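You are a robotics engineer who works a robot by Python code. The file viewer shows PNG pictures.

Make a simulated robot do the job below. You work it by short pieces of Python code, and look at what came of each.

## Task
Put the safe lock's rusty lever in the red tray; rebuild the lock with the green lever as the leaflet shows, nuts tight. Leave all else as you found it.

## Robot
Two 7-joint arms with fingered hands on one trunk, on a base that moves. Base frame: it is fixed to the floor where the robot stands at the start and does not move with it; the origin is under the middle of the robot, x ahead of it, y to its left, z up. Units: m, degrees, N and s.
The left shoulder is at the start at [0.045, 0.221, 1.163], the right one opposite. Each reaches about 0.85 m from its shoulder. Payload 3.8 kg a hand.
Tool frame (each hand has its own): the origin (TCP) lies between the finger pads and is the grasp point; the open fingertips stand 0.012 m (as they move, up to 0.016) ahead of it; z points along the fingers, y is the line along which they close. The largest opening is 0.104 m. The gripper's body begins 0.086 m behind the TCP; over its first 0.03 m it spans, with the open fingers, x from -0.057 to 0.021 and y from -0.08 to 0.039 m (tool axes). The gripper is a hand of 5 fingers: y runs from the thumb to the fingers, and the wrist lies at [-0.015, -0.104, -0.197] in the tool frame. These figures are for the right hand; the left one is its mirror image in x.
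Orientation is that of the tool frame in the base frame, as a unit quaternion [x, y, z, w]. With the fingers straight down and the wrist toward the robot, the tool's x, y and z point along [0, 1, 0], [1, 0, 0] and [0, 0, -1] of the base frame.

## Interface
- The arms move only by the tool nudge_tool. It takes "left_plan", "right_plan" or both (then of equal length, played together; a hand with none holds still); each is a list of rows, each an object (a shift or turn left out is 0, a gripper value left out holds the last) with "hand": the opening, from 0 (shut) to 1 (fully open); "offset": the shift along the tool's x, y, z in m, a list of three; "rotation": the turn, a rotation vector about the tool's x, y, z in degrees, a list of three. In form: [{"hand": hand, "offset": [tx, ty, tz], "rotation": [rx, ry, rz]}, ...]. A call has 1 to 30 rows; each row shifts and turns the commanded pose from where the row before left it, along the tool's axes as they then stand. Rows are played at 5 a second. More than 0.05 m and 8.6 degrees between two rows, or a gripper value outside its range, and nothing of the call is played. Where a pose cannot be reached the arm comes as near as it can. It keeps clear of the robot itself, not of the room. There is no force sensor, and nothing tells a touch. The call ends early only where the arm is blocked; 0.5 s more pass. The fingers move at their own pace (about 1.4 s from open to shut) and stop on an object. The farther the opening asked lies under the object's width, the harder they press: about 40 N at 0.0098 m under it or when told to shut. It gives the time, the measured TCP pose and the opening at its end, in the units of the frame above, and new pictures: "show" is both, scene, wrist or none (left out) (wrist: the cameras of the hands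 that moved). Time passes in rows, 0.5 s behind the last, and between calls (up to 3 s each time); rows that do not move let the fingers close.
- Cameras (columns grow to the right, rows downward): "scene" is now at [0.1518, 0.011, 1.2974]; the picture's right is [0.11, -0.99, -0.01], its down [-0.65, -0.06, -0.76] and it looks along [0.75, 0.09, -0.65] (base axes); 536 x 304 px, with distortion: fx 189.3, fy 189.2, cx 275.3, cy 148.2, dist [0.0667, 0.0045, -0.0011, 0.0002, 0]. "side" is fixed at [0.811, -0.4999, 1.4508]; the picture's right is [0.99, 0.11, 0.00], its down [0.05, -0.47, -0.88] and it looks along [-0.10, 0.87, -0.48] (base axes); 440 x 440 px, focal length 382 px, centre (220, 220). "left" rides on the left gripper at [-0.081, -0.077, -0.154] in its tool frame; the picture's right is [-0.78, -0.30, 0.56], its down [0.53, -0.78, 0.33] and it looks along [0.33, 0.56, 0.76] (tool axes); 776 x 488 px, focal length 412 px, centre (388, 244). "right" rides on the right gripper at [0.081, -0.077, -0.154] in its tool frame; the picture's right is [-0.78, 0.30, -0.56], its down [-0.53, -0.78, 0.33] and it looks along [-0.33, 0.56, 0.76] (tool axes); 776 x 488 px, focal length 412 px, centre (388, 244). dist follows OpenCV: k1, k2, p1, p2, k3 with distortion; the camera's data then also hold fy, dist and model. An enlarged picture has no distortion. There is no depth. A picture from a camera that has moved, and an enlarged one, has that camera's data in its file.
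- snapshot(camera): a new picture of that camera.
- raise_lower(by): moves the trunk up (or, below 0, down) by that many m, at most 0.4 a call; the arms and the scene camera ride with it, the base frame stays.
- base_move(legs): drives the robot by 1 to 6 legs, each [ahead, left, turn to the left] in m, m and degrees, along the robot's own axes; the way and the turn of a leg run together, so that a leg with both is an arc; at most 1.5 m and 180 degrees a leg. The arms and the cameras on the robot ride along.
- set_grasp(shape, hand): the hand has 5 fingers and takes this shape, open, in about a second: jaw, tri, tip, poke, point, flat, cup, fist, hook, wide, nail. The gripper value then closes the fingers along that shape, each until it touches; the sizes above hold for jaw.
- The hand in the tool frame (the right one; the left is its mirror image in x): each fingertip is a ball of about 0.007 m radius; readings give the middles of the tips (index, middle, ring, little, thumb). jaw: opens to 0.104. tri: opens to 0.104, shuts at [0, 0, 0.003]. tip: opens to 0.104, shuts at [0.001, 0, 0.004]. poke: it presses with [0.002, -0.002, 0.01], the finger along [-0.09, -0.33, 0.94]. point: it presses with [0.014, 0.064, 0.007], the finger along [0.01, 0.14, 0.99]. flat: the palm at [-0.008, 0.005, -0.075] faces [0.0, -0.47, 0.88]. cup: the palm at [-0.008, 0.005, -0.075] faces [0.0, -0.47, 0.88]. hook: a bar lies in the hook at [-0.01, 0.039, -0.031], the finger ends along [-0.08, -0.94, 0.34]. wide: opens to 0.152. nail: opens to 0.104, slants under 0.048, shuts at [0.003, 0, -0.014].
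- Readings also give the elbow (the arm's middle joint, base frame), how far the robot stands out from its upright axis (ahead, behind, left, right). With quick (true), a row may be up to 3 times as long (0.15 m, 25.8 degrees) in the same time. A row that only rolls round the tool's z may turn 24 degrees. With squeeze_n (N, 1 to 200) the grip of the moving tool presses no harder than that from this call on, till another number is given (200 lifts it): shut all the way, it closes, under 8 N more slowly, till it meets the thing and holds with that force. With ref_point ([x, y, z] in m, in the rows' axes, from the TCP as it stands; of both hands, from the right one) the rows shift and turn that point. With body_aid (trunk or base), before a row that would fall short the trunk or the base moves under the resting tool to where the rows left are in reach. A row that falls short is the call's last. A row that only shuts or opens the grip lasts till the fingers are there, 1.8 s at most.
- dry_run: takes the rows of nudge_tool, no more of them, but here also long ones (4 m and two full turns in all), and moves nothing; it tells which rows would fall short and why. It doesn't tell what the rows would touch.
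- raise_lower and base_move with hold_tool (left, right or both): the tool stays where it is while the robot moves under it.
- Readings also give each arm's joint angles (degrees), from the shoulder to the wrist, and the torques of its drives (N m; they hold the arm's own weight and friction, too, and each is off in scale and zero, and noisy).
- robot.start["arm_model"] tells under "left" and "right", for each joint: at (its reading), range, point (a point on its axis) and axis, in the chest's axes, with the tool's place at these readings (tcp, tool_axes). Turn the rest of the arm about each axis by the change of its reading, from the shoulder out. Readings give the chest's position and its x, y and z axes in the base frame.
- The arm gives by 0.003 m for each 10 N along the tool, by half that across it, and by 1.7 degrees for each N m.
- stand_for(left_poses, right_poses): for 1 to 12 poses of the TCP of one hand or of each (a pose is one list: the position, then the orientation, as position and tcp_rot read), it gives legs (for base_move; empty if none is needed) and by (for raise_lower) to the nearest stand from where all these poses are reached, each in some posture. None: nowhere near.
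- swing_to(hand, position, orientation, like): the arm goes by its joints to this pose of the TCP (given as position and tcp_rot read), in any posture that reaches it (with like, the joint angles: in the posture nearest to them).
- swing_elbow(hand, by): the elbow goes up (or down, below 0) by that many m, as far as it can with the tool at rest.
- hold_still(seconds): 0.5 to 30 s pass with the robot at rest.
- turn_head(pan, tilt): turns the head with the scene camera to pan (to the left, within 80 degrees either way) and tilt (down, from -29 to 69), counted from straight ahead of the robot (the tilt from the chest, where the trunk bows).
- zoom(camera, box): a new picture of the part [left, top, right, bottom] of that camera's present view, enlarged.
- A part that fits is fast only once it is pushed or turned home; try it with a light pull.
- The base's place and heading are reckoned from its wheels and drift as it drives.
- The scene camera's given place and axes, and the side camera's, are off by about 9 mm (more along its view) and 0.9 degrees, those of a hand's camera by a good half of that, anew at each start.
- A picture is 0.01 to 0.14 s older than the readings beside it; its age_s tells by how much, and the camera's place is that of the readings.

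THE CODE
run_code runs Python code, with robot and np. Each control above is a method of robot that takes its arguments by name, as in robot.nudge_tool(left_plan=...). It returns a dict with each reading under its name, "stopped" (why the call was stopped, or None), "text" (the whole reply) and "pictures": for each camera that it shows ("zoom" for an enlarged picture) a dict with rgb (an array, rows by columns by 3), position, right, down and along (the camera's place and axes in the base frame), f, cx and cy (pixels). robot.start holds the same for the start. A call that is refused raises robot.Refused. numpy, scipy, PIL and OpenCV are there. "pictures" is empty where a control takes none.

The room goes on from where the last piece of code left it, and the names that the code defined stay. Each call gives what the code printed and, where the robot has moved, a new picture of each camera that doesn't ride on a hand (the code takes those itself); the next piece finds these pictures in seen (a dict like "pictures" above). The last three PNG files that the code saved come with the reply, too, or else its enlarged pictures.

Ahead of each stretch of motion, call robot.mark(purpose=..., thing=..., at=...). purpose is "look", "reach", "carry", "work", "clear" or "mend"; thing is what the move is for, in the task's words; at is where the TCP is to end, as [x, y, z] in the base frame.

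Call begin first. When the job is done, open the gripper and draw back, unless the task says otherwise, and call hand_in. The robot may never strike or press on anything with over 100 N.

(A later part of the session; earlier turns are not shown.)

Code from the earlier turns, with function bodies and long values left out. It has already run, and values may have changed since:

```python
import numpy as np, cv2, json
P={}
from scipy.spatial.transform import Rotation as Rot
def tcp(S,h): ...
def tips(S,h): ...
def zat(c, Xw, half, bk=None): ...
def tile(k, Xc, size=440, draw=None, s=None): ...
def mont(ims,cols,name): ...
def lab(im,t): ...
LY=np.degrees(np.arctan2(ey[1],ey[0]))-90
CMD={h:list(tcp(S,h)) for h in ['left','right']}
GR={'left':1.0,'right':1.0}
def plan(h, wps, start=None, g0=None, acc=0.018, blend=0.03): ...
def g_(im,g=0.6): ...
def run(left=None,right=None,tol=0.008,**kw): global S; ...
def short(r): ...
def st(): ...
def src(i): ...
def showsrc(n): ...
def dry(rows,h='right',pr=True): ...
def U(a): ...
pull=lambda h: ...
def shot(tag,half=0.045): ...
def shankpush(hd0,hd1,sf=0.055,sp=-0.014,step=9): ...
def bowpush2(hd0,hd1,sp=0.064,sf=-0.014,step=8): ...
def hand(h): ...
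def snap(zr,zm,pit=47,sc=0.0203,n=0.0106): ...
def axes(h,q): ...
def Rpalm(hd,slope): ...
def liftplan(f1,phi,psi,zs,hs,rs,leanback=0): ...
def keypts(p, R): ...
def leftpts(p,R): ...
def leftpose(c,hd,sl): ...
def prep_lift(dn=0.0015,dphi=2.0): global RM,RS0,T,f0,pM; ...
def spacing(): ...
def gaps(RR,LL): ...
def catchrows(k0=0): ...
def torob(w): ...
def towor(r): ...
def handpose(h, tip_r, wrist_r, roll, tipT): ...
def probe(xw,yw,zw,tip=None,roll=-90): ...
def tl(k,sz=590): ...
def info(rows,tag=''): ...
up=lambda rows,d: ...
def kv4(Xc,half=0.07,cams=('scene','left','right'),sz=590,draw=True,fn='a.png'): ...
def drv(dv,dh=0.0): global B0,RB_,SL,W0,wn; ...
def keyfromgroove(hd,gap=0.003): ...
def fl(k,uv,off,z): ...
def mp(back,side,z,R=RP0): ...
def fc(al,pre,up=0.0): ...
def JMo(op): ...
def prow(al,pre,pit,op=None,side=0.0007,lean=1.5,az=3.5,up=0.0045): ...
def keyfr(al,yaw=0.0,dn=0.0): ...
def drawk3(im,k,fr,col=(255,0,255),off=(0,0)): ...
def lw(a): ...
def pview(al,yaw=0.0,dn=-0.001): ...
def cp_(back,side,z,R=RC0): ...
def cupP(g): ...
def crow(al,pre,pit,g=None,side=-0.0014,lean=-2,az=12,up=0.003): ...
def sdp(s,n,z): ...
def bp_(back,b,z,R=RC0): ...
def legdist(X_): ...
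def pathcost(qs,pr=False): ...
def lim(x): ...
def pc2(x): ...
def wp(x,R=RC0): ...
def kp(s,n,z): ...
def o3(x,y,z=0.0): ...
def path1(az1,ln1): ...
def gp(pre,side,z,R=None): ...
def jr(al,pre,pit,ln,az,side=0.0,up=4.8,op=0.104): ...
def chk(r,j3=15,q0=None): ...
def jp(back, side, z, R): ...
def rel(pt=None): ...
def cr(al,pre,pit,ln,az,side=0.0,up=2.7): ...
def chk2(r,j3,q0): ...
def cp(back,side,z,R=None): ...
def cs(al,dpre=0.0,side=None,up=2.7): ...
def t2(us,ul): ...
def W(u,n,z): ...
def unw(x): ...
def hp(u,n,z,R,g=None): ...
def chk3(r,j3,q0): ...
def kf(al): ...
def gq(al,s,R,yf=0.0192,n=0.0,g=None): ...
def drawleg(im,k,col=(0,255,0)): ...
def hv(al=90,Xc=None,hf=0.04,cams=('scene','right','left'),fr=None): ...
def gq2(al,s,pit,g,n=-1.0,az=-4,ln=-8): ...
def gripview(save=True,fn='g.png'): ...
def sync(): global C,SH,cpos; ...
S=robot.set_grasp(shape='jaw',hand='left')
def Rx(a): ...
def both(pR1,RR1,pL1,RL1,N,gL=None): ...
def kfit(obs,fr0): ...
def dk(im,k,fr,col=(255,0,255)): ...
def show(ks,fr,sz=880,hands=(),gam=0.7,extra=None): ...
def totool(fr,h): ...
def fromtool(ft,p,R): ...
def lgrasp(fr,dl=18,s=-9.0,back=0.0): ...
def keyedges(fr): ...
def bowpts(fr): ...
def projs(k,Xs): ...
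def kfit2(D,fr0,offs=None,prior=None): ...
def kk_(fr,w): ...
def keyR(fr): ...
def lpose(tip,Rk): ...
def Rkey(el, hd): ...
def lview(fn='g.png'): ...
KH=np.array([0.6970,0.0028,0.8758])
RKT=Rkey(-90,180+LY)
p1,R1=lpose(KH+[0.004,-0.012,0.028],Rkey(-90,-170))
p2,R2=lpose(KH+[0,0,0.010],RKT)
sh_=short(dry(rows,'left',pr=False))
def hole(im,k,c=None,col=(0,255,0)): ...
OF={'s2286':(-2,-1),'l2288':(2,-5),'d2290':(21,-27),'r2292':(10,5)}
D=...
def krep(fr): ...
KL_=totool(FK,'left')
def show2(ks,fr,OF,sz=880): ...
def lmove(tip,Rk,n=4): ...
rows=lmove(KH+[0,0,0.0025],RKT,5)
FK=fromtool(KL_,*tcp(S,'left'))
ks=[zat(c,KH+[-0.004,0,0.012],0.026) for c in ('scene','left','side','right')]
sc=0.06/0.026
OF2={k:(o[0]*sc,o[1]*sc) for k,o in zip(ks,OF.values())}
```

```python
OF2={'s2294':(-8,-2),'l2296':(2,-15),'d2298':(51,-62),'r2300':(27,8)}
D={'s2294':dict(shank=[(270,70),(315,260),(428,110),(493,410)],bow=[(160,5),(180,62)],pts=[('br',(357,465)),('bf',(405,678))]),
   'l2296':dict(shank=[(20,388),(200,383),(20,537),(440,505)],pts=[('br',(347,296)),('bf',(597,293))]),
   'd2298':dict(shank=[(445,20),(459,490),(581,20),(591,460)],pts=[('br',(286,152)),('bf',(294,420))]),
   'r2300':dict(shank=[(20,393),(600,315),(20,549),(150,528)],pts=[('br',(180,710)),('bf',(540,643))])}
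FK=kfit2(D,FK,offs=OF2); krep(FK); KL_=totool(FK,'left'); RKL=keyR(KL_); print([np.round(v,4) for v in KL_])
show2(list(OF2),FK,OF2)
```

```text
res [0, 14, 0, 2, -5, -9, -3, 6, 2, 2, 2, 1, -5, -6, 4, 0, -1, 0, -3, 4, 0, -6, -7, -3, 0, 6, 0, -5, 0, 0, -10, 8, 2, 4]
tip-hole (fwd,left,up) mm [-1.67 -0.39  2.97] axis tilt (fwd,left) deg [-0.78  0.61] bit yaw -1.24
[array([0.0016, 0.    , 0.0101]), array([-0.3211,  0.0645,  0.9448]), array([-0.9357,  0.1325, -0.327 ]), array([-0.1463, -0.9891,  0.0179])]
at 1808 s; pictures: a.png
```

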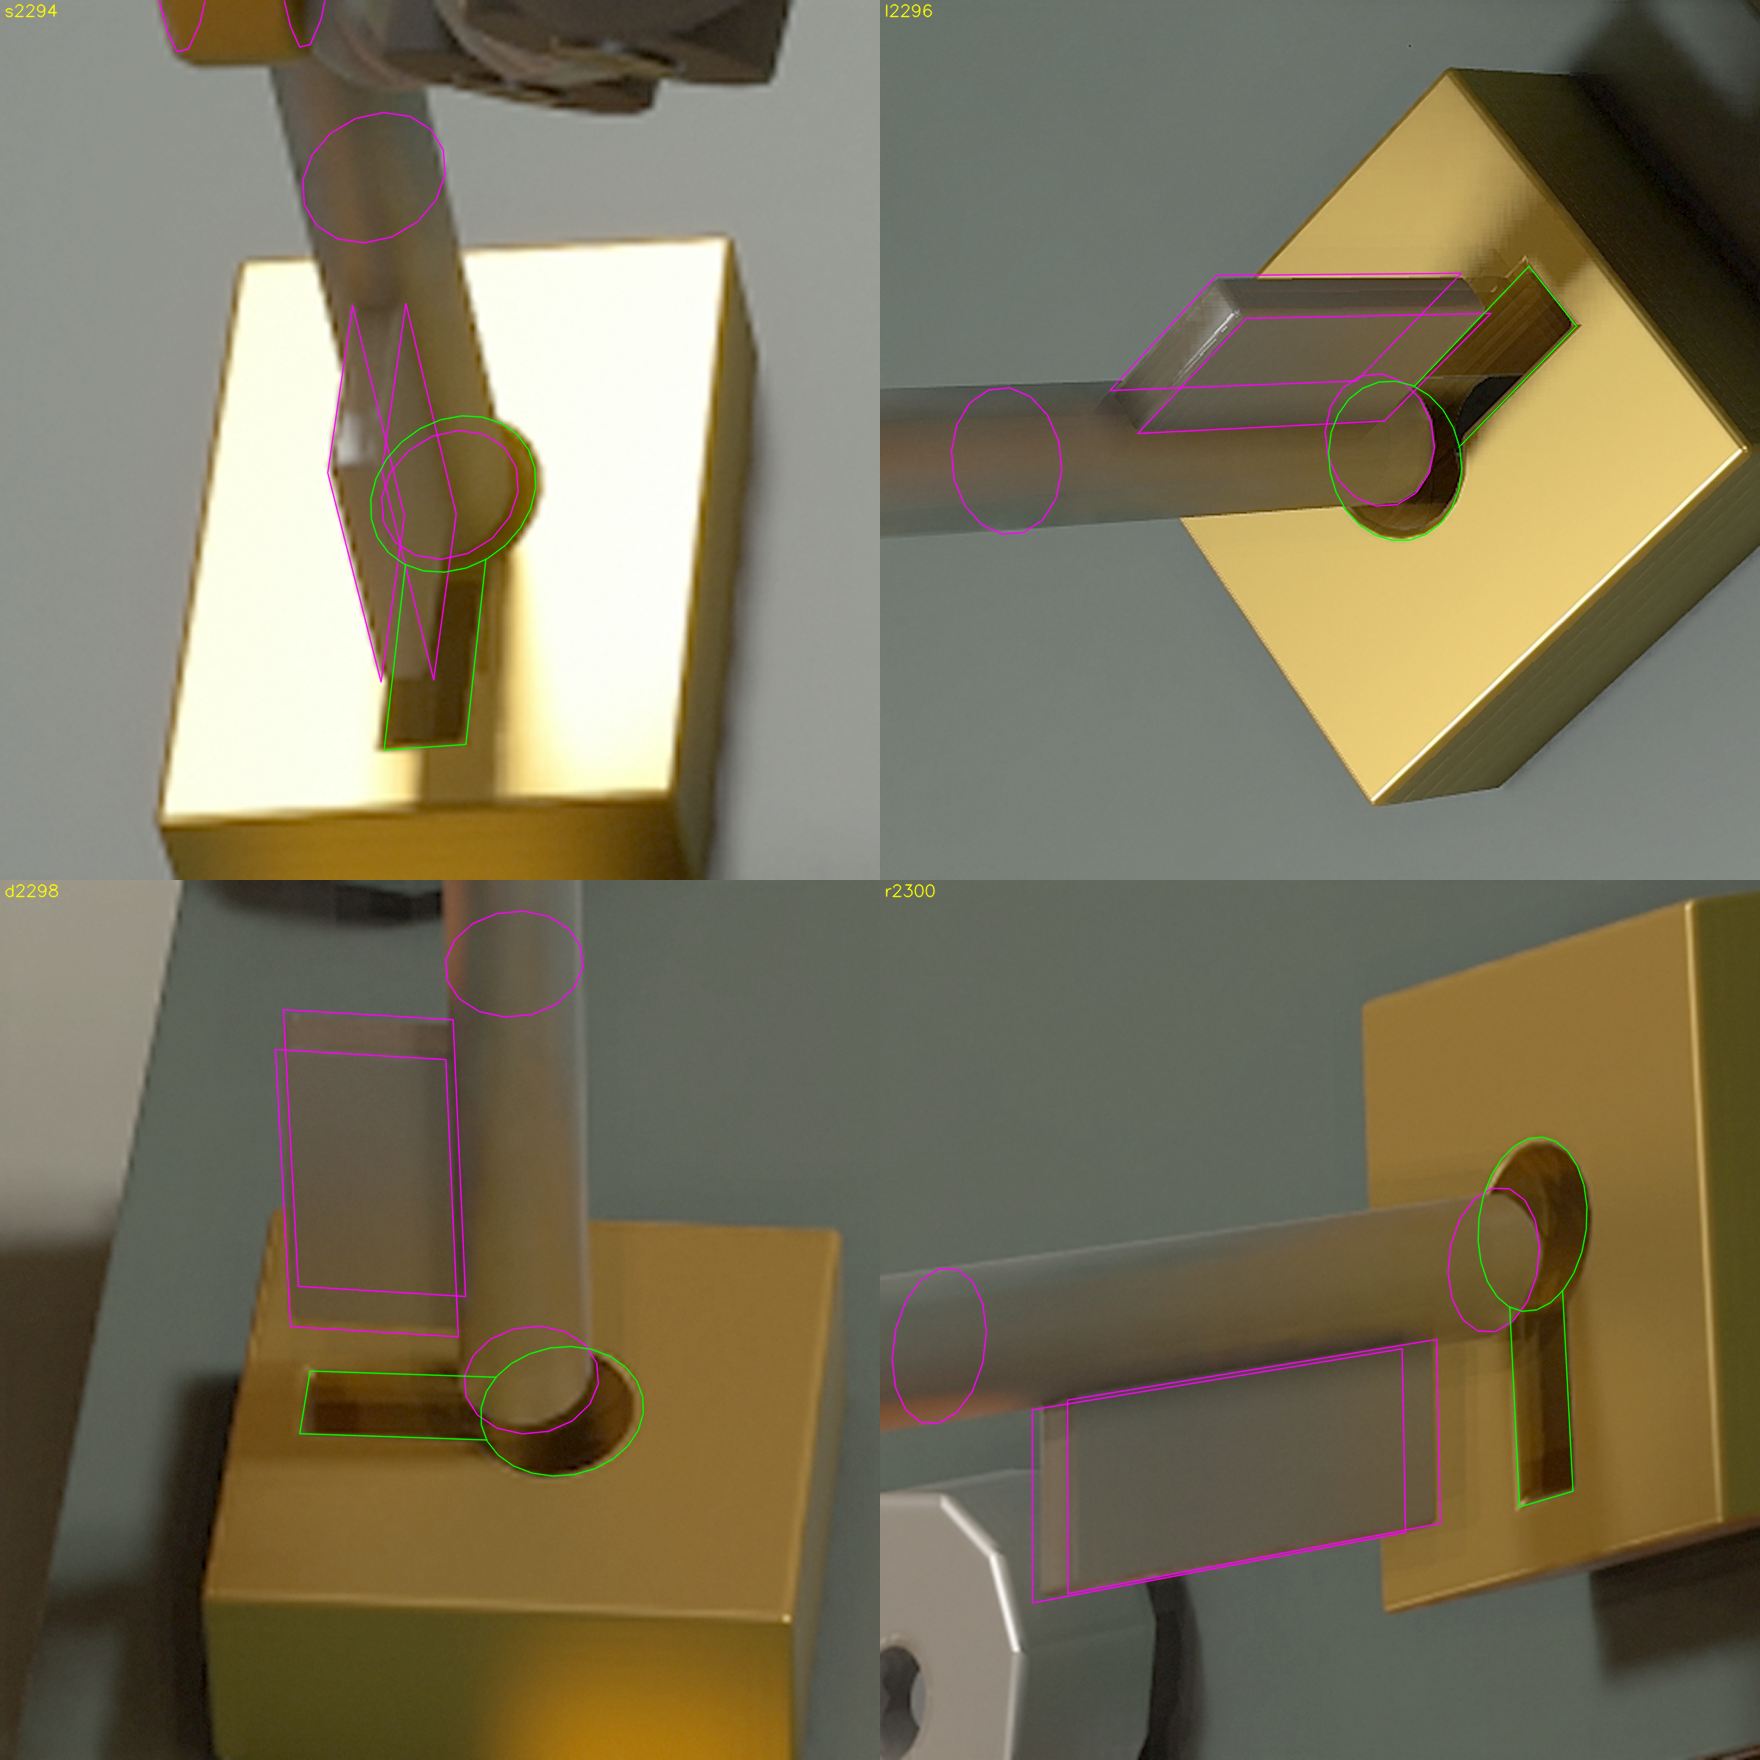

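```python
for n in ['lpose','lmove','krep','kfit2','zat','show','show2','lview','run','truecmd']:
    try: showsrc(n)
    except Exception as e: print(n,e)
print(CMD['left'][0], tcp(S,'left')[0], GR)
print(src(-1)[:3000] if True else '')
```

```text
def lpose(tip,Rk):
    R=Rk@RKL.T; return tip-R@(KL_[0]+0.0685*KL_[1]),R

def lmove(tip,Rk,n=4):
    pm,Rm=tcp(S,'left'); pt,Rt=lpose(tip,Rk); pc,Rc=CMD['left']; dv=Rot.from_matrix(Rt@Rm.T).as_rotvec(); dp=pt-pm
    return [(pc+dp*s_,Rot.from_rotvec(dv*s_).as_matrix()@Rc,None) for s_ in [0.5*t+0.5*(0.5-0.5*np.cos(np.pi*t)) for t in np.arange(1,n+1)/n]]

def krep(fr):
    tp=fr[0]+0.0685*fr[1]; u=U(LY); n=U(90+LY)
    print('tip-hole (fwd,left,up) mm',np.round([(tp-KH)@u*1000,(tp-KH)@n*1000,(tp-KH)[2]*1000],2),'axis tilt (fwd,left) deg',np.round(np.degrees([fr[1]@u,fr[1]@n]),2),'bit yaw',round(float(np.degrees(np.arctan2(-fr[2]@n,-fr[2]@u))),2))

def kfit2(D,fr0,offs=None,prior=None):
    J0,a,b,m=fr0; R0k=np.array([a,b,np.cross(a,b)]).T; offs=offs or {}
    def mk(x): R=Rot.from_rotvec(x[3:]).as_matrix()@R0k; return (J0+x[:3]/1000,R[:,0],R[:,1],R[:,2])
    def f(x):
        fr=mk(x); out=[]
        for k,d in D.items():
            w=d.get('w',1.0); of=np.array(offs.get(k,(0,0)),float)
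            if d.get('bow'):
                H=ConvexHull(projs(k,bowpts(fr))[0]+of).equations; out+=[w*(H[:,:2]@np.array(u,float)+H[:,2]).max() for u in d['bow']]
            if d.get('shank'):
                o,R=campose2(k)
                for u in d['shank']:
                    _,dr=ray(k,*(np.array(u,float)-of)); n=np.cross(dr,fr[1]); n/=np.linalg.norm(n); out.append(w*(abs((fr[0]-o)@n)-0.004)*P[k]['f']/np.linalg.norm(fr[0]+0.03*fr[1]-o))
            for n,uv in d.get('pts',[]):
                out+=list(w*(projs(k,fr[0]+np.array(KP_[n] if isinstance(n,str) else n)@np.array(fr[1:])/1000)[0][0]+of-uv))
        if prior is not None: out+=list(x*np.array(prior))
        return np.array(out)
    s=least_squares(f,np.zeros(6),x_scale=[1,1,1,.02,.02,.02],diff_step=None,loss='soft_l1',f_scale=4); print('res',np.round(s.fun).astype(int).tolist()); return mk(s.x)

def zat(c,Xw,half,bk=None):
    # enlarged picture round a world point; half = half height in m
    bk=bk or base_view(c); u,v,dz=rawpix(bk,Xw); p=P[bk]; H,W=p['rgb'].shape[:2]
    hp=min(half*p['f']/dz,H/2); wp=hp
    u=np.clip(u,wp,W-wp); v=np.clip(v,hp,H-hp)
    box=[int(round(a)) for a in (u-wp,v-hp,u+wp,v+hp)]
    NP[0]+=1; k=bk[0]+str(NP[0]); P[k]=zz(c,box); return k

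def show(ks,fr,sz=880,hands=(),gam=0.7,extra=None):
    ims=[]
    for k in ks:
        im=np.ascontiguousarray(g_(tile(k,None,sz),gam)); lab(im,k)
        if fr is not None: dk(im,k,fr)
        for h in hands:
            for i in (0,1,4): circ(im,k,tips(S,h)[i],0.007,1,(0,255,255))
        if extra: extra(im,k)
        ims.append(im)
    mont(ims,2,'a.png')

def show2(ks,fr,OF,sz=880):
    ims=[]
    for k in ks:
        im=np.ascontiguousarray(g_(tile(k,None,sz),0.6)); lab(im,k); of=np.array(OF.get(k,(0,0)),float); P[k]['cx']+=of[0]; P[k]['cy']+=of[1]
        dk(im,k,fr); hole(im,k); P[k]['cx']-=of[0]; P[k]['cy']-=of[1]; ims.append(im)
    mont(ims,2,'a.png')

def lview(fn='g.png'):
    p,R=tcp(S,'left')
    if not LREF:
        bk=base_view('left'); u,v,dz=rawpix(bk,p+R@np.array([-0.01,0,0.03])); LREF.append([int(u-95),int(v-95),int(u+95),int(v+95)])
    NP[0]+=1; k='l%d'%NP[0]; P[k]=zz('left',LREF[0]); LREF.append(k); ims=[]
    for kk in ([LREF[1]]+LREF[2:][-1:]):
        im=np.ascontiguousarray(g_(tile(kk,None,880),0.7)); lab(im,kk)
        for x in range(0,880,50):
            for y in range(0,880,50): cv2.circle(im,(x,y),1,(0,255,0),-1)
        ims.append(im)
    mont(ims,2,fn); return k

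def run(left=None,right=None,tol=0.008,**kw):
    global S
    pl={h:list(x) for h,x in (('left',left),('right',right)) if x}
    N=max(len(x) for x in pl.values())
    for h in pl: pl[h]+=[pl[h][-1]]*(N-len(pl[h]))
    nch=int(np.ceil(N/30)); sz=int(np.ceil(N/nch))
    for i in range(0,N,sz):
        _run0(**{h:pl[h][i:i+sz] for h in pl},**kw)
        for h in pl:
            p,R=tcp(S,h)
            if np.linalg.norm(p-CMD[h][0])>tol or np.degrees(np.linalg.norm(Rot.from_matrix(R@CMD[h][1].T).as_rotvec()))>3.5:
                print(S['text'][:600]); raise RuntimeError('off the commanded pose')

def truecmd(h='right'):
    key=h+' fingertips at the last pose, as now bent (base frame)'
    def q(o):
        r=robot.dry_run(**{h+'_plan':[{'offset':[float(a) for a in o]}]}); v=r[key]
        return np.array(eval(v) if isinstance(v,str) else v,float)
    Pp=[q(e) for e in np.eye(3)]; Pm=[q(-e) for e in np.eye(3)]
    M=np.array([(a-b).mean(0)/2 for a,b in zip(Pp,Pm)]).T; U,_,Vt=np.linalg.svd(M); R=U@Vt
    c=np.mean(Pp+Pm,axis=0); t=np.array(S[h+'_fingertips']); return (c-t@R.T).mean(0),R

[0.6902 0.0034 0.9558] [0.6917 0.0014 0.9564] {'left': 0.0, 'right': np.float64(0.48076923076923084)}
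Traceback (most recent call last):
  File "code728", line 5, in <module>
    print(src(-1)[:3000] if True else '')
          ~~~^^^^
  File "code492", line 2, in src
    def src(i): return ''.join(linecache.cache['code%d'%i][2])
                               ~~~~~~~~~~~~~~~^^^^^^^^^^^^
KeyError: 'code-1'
at 1808 s; pictures: none, as the robot has not moved
```

```python
robot.mark(purpose='work',thing='key',at=[float(a) for a in lpose(KH+[0,0,-0.05],RKT)[0]])
rows=lmove(KH+0.0006*U(LY)+[0,0,0.0012],RKT,4)
run(left=rows); FK=fromtool(KL_,*tcp(S,'left')); krep(FK); print(np.round((tcp(S,'left')[0]-CMD['left'][0])*1000,2))
ks=[zat(c,KH+[-0.004,0,0.012],0.026) for c in ('scene','left','side','right')]; print(ks)
OF3=dict(zip(ks,[(-8,-2),(2,-15),(51,-62),(27,8)]))
show2(ks,FK,OF3)
```

```text
left t=1808.7 cmd=[0.6913 0.0045 0.9539] err_mm=[-0.3 -1.   0.4] err_deg=[-0.07  0.44  0.18] w=0.0029 q=[37.8, 61.5, -49.9, 129.5, 73.0, -59.7, -44.1] tq=[10.37, 3.52, 8.39, 2.89, 0.24, 0.76, 0.14] stopped=None
tip-hole (fwd,left,up) mm [-1.93  1.17  0.88] axis tilt (fwd,left) deg [-0.56  0.08] bit yaw 0.29
[-0.3  -1.05  0.37]
['s2302', 'l2304', 'd2306', 'r2308']
at 1809 s; pictures: scene, side, a.png
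```

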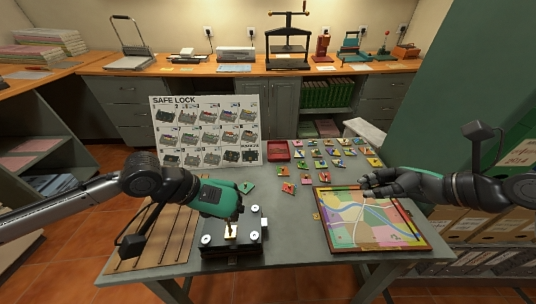

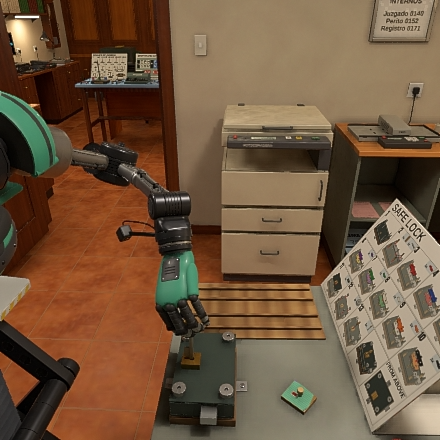

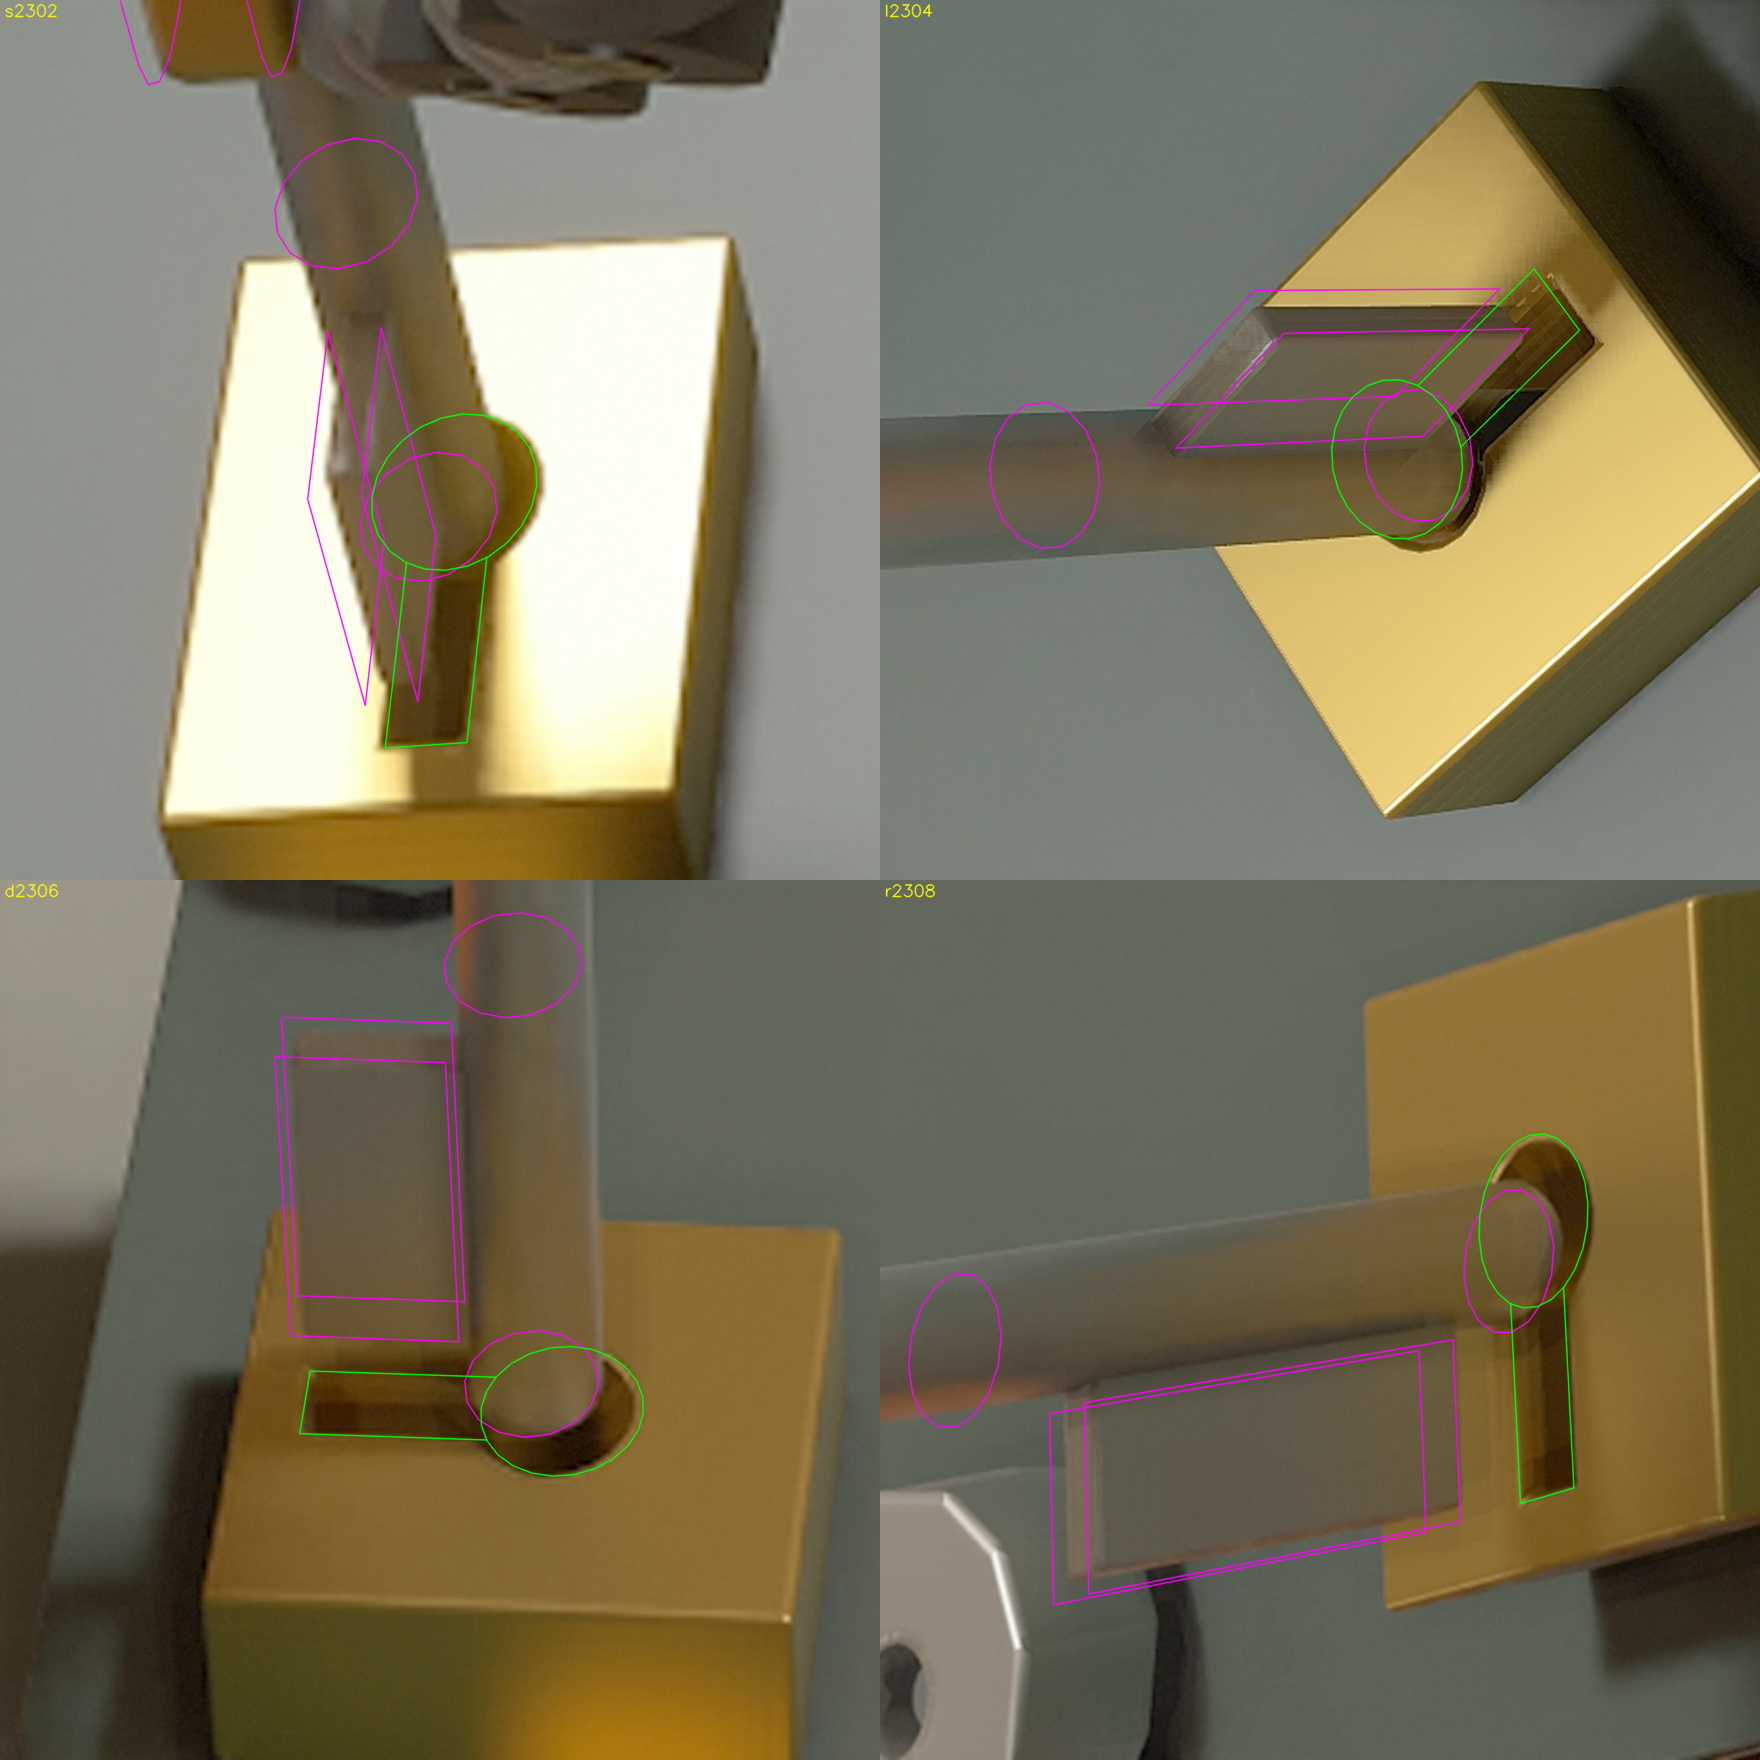

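```python
pc,Rc=CMD['left']; d=0.0020*U(LY)-0.0002*U(90+LY)
run(left=[(pc+d*s_,Rc,None) for s_ in (0.3,0.7,1.0)]); FK=fromtool(KL_,*tcp(S,'left')); krep(FK); print(np.round((tcp(S,'left')[0]-CMD['left'][0])*1000,2))
ks=[zat(c,KH+[-0.004,0,0.012],0.026) for c in ('scene','left','side','right')]; print(ks)
OF3=dict(zip(ks,[(-8,-2),(2,-15),(51,-62),(27,8)]))
show2(ks,FK,OF3)
```

```text
left t=1809.5 cmd=[0.6933 0.0045 0.9539] err_mm=[ 0.9 -1.7 -0.5] err_deg=[-0.07  0.33  0.18] w=0.0029 q=[37.9, 61.2, -49.9, 129.1, 73.1, -59.7, -44.4] tq=[10.5, 3.57, 8.29, 2.97, 0.22, 0.7, 0.15] stopped=None
tip-hole (fwd,left,up) mm [ 1.37  0.25 -0.01] axis tilt (fwd,left) deg [-0.44  0.07] bit yaw 0.29
[ 0.89 -1.68 -0.53]
['s2310', 'l2312', 'd2314', 'r2316']
at 1810 s; pictures: scene, side, a.png
```

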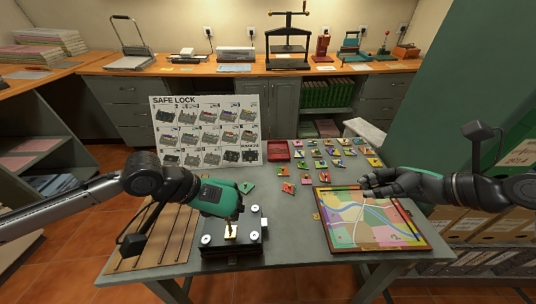

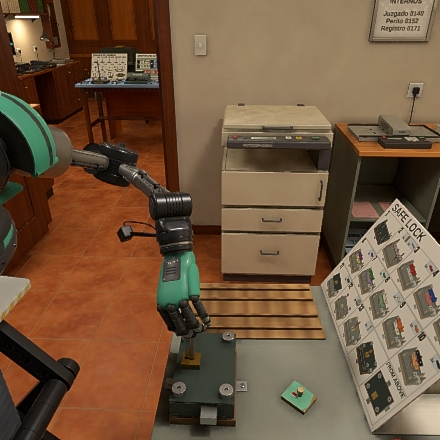

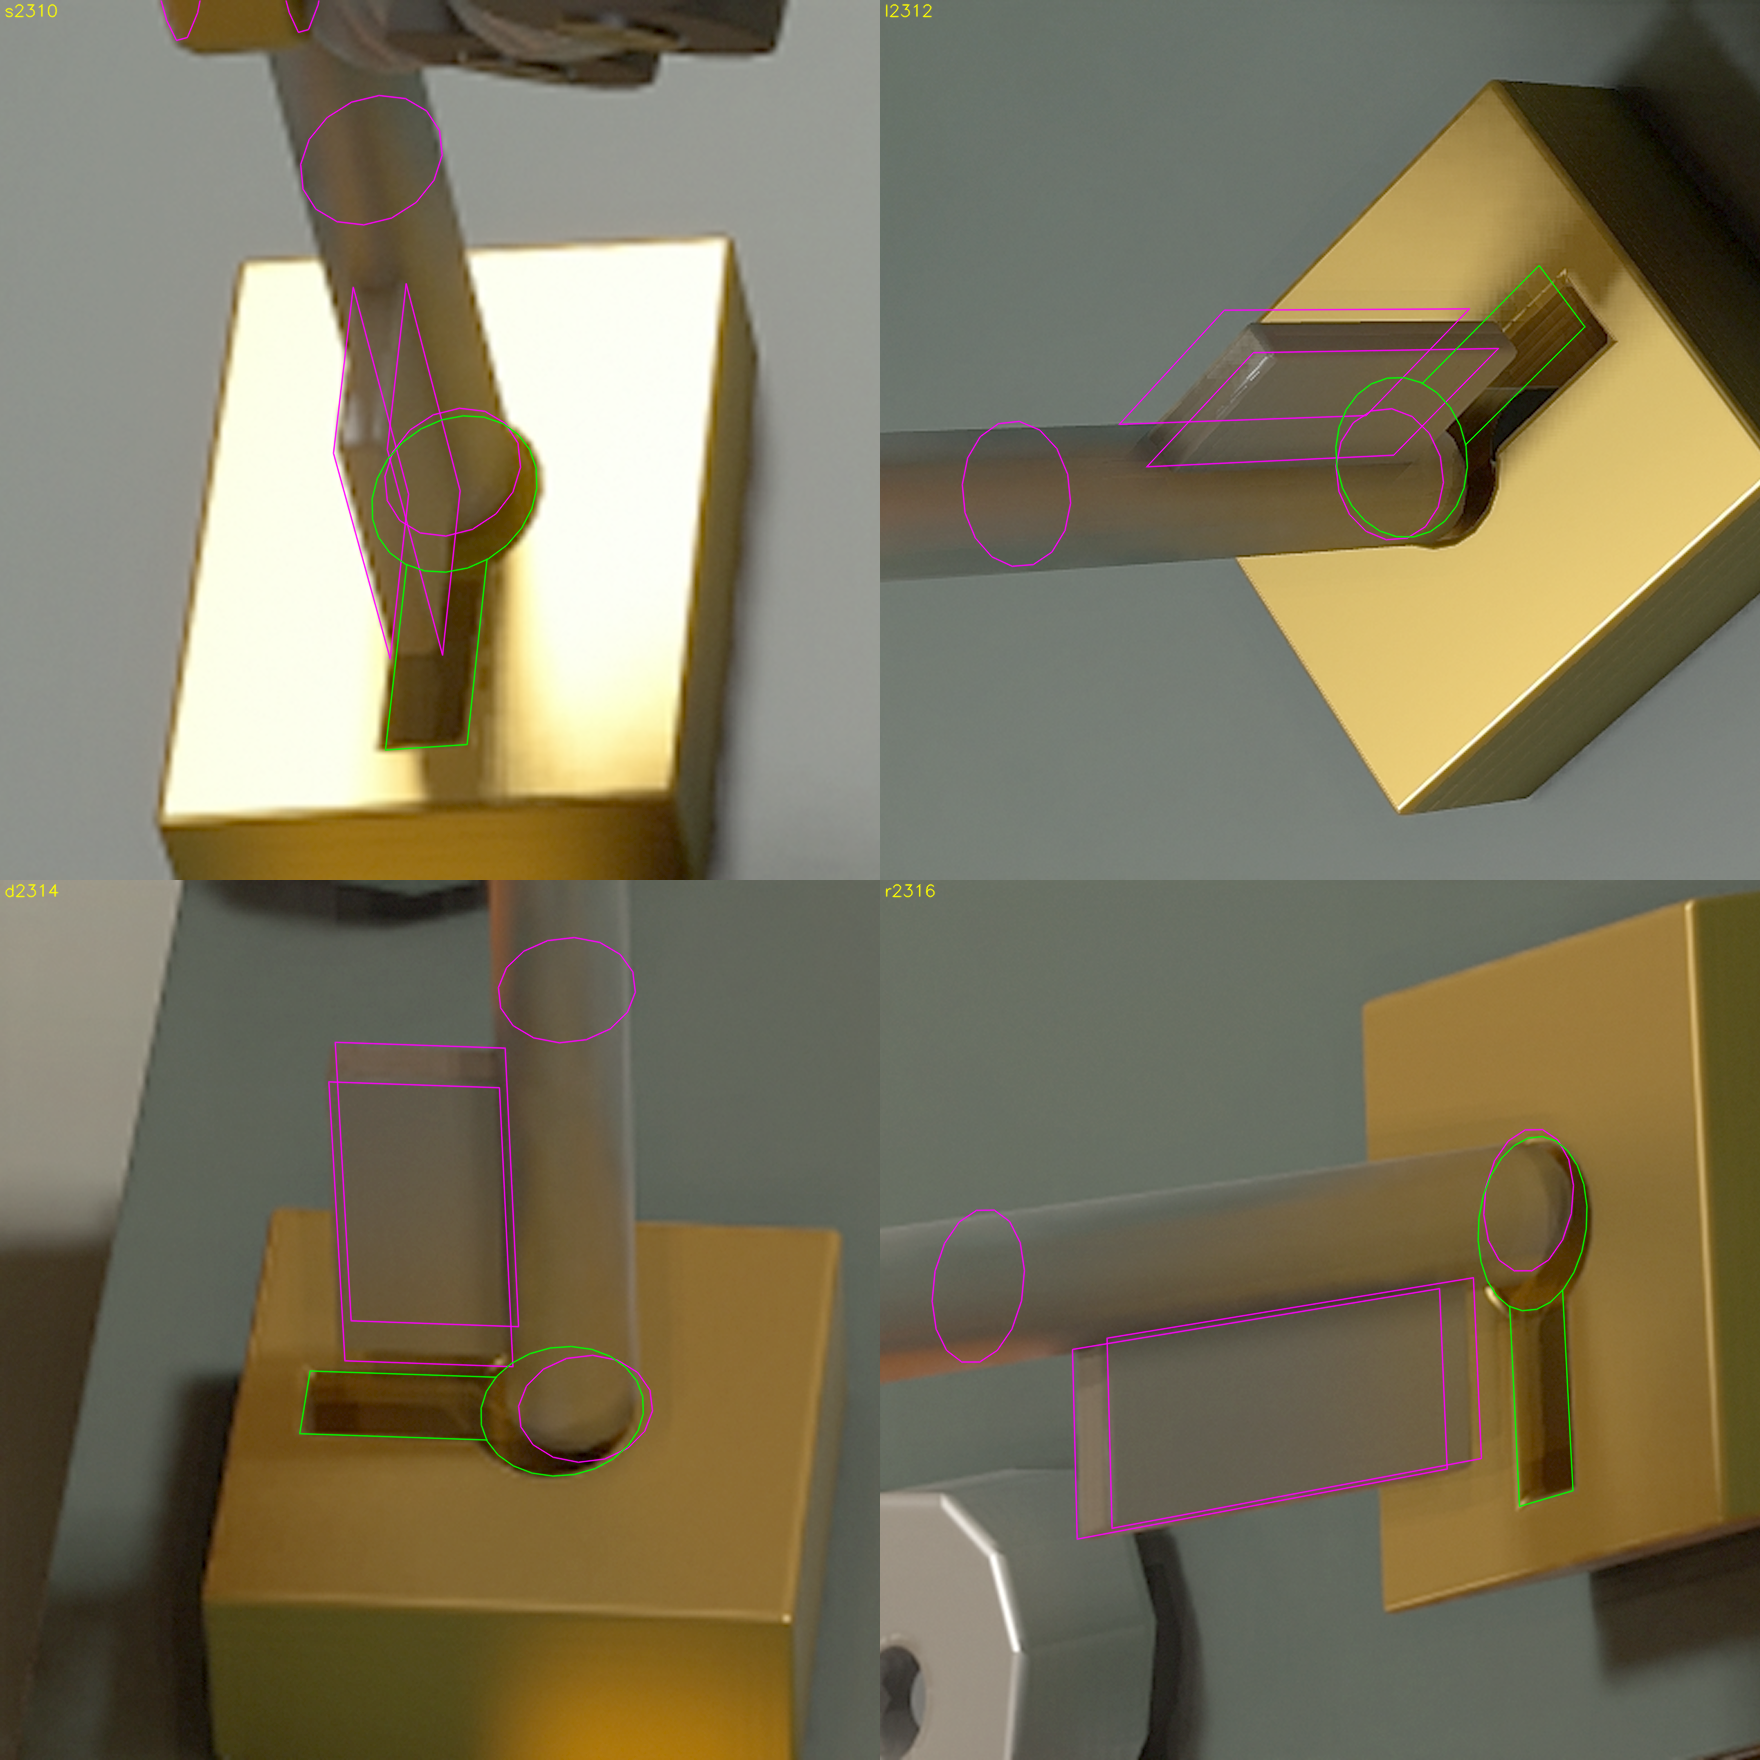

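```python
pc,Rc=CMD['left']; d=-0.0004*U(LY)+np.array([0,0,-0.010])
run(left=[(pc+d*s_,Rc,None) for s_ in (0.1,0.25,0.42,0.6,0.76,0.9,1.0)]); FK=fromtool(KL_,*tcp(S,'left')); krep(FK); print(np.round((tcp(S,'left')[0]-CMD['left'][0])*1000,2))
ks=[zat(c,KH+[-0.004,0,0.012],0.026) for c in ('scene','left','side','right')]; print(ks)
OF3=dict(zip(ks,[(-8,-2),(2,-15),(51,-62),(27,8)]))
show2(ks,FK,OF3)
```

```text
left t=1811.0 cmd=[0.6929 0.0045 0.9439] err_mm=[ 0.6 -0.9  0.1] err_deg=[-0.07  0.33  0.18] w=0.0032 q=[37.9, 61.4, -51.8, 128.3, 72.3, -58.1, -44.9] tq=[9.72, 3.8, 8.42, 3.21, 0.15, 0.8, 0.14] stopped=None
tip-hole (fwd,left,up) mm [ 0.72  1.09 -9.41] axis tilt (fwd,left) deg [-0.44  0.07] bit yaw 0.29
[ 0.59 -0.85  0.07]
['s2318', 'l2320', 'd2322', 'r2324']
at 1811 s; pictures: scene, side, a.png
```

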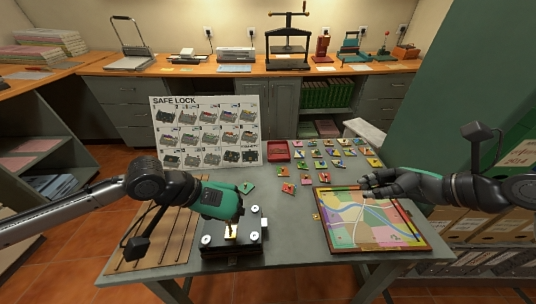

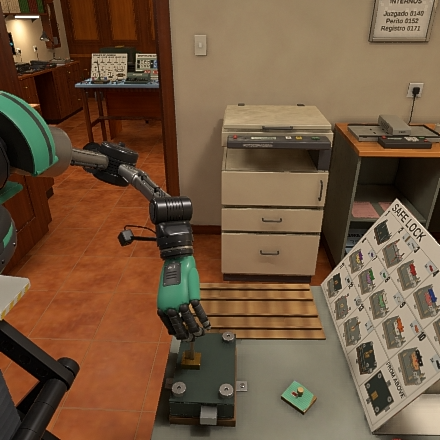

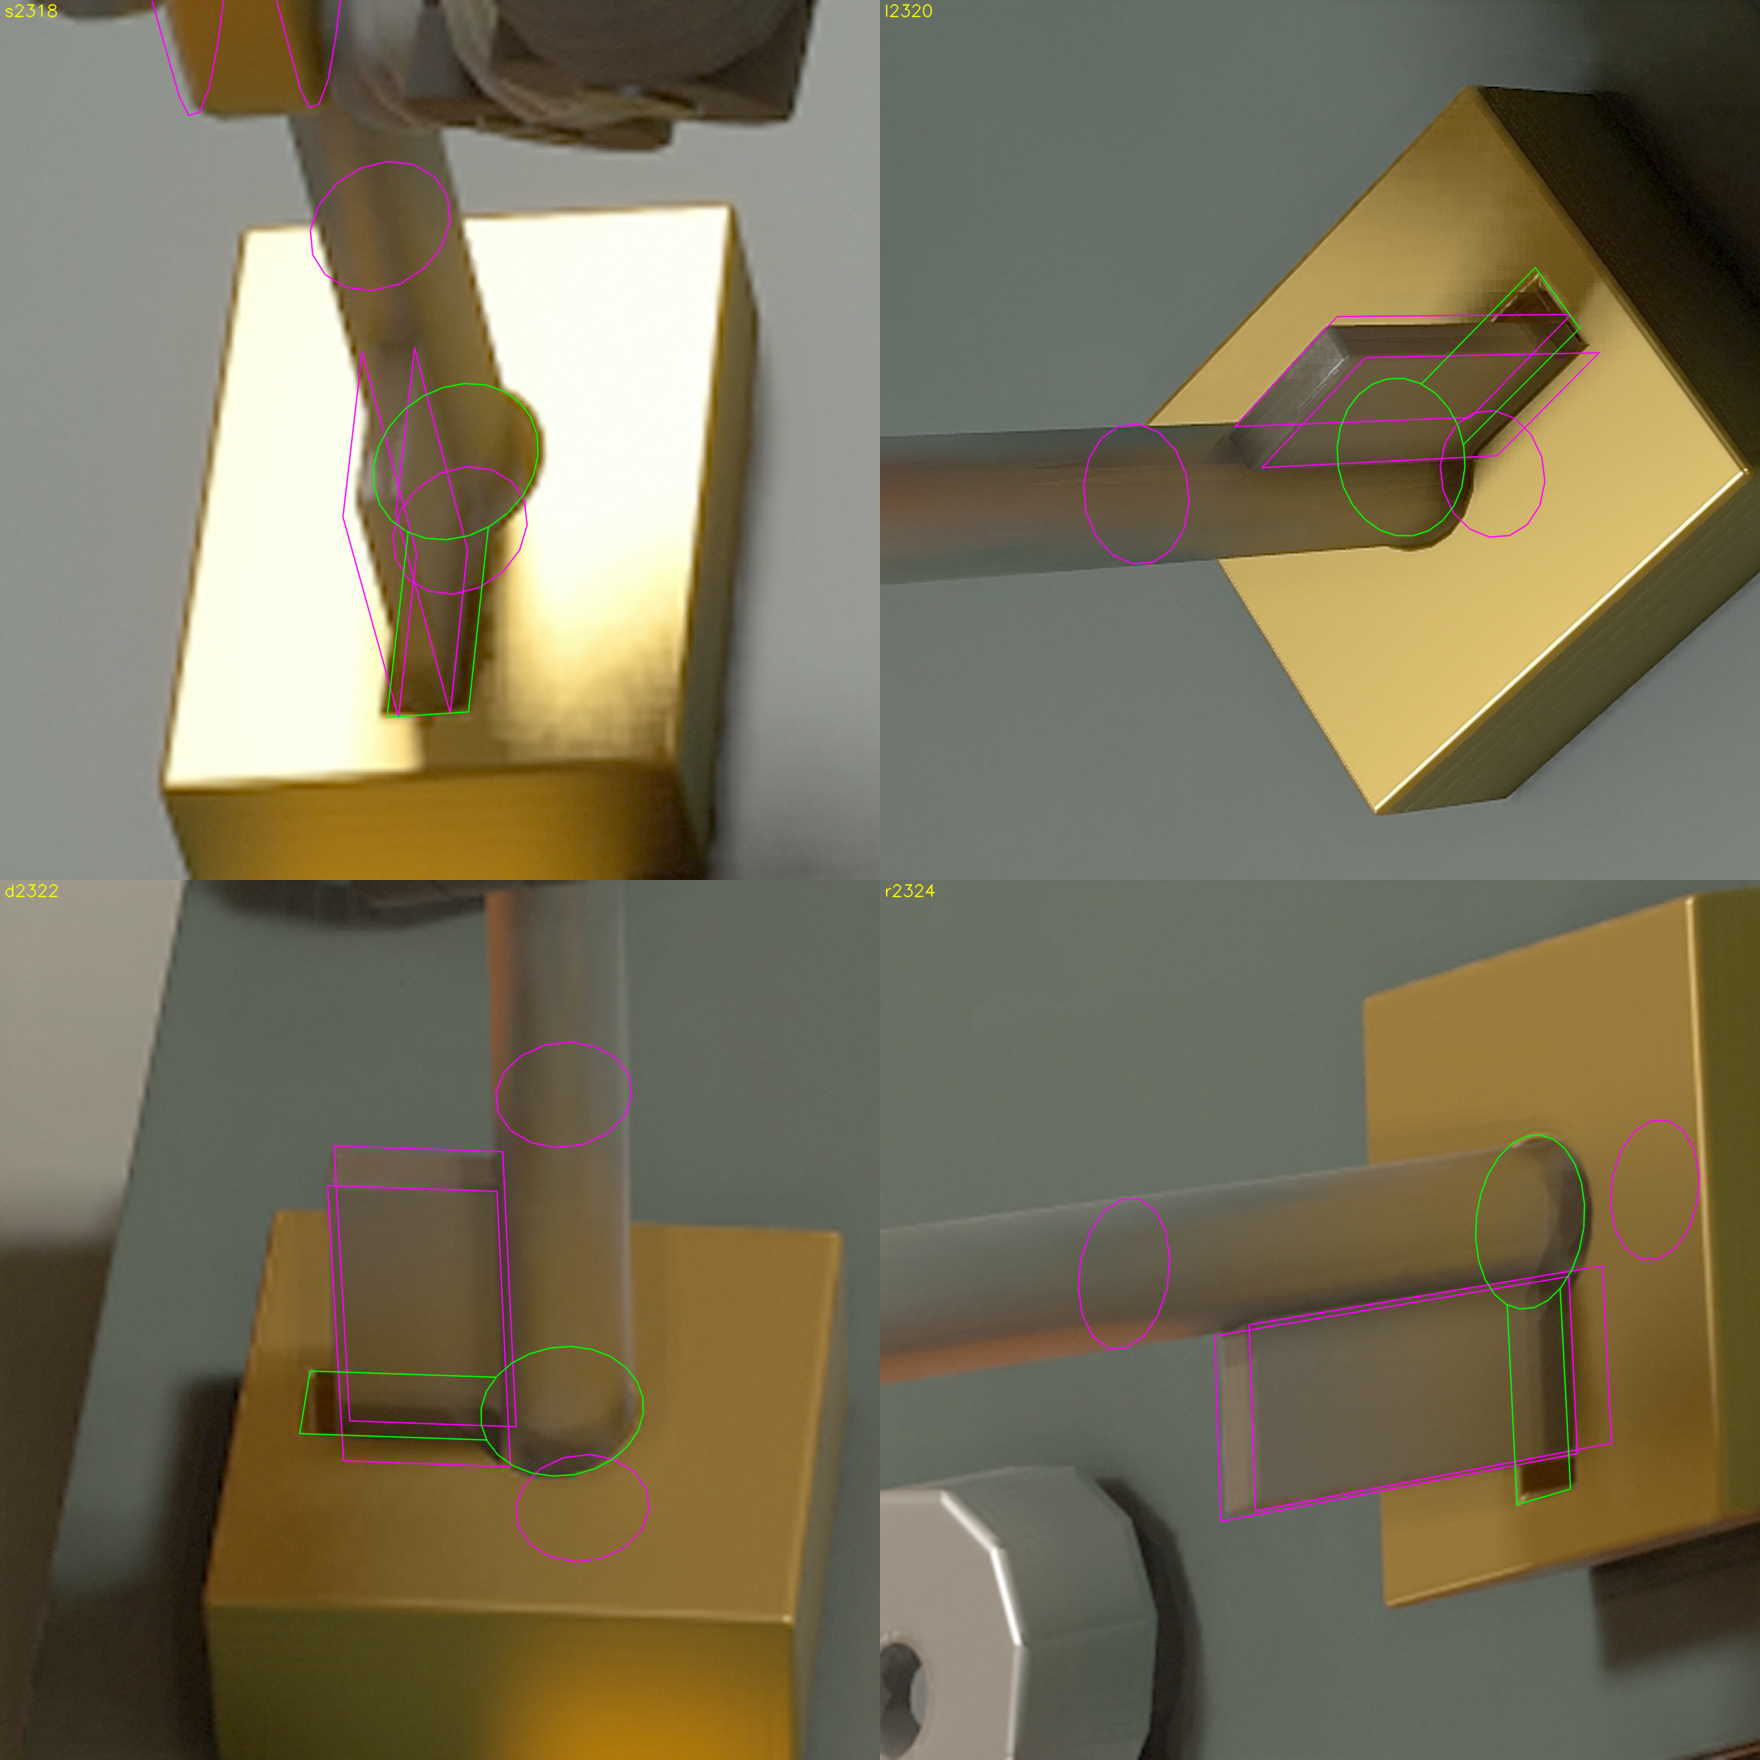

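```python
print(np.round(tips(S,'left'),4)); assert tips(S,'left')[:,2].min()-0.042>0.884
pc,Rc=CMD['left']; d=-0.0004*U(LY)-0.0003*U(90+LY)+np.array([0,0,-0.033])
N=13; run(left=[(pc+d*(0.6*t+0.4*(0.5-0.5*np.cos(np.pi*t))),Rc,None) for t in np.arange(1,N+1)/N]); FK=fromtool(KL_,*tcp(S,'left')); krep(FK); print(np.round((tcp(S,'left')[0]-CMD['left'][0])*1000,2))
ks=[zat(c,KH+[-0.004,0,0.022],0.036) for c in ('scene','left','side','right')]; print(ks)
f_=0.026/0.036; OF3=dict(zip(ks,[(f_*a,f_*b) for a,b in [(-8,-2),(2,-15),(51,-62),(27,8)]]))
show2(ks,FK,OF3); print(lview())
```

```text
[[ 0.6897 -0.0049  0.9389]
 [ 0.7034 -0.0041  0.9436]
 [ 0.72   -0.0025  0.9524]
 [ 0.7311 -0.0068  0.9678]
 [ 0.6952  0.0141  0.9423]]
left t=1814.1 cmd=[0.6925 0.0041 0.9109] err_mm=[ 0.5 -1.1 -0.2] err_deg=[-0.07  0.33  0.18] w=0.0032 q=[34.8, 60.3, -54.0, 125.6, 69.1, -54.5, -46.9] tq=[9.97, 3.92, 8.41, 3.92, 0.15, 0.76, 0.2] stopped=None
tip-hole (fwd,left,up) mm [  0.19   0.53 -42.71] axis tilt (fwd,left) deg [-0.44  0.07] bit yaw 0.29
[ 0.47 -1.13 -0.23]
['s2326', 'l2328', 'd2330', 'r2332']
l2333
at 1814 s; pictures: scene, side, a.png, g.png
```

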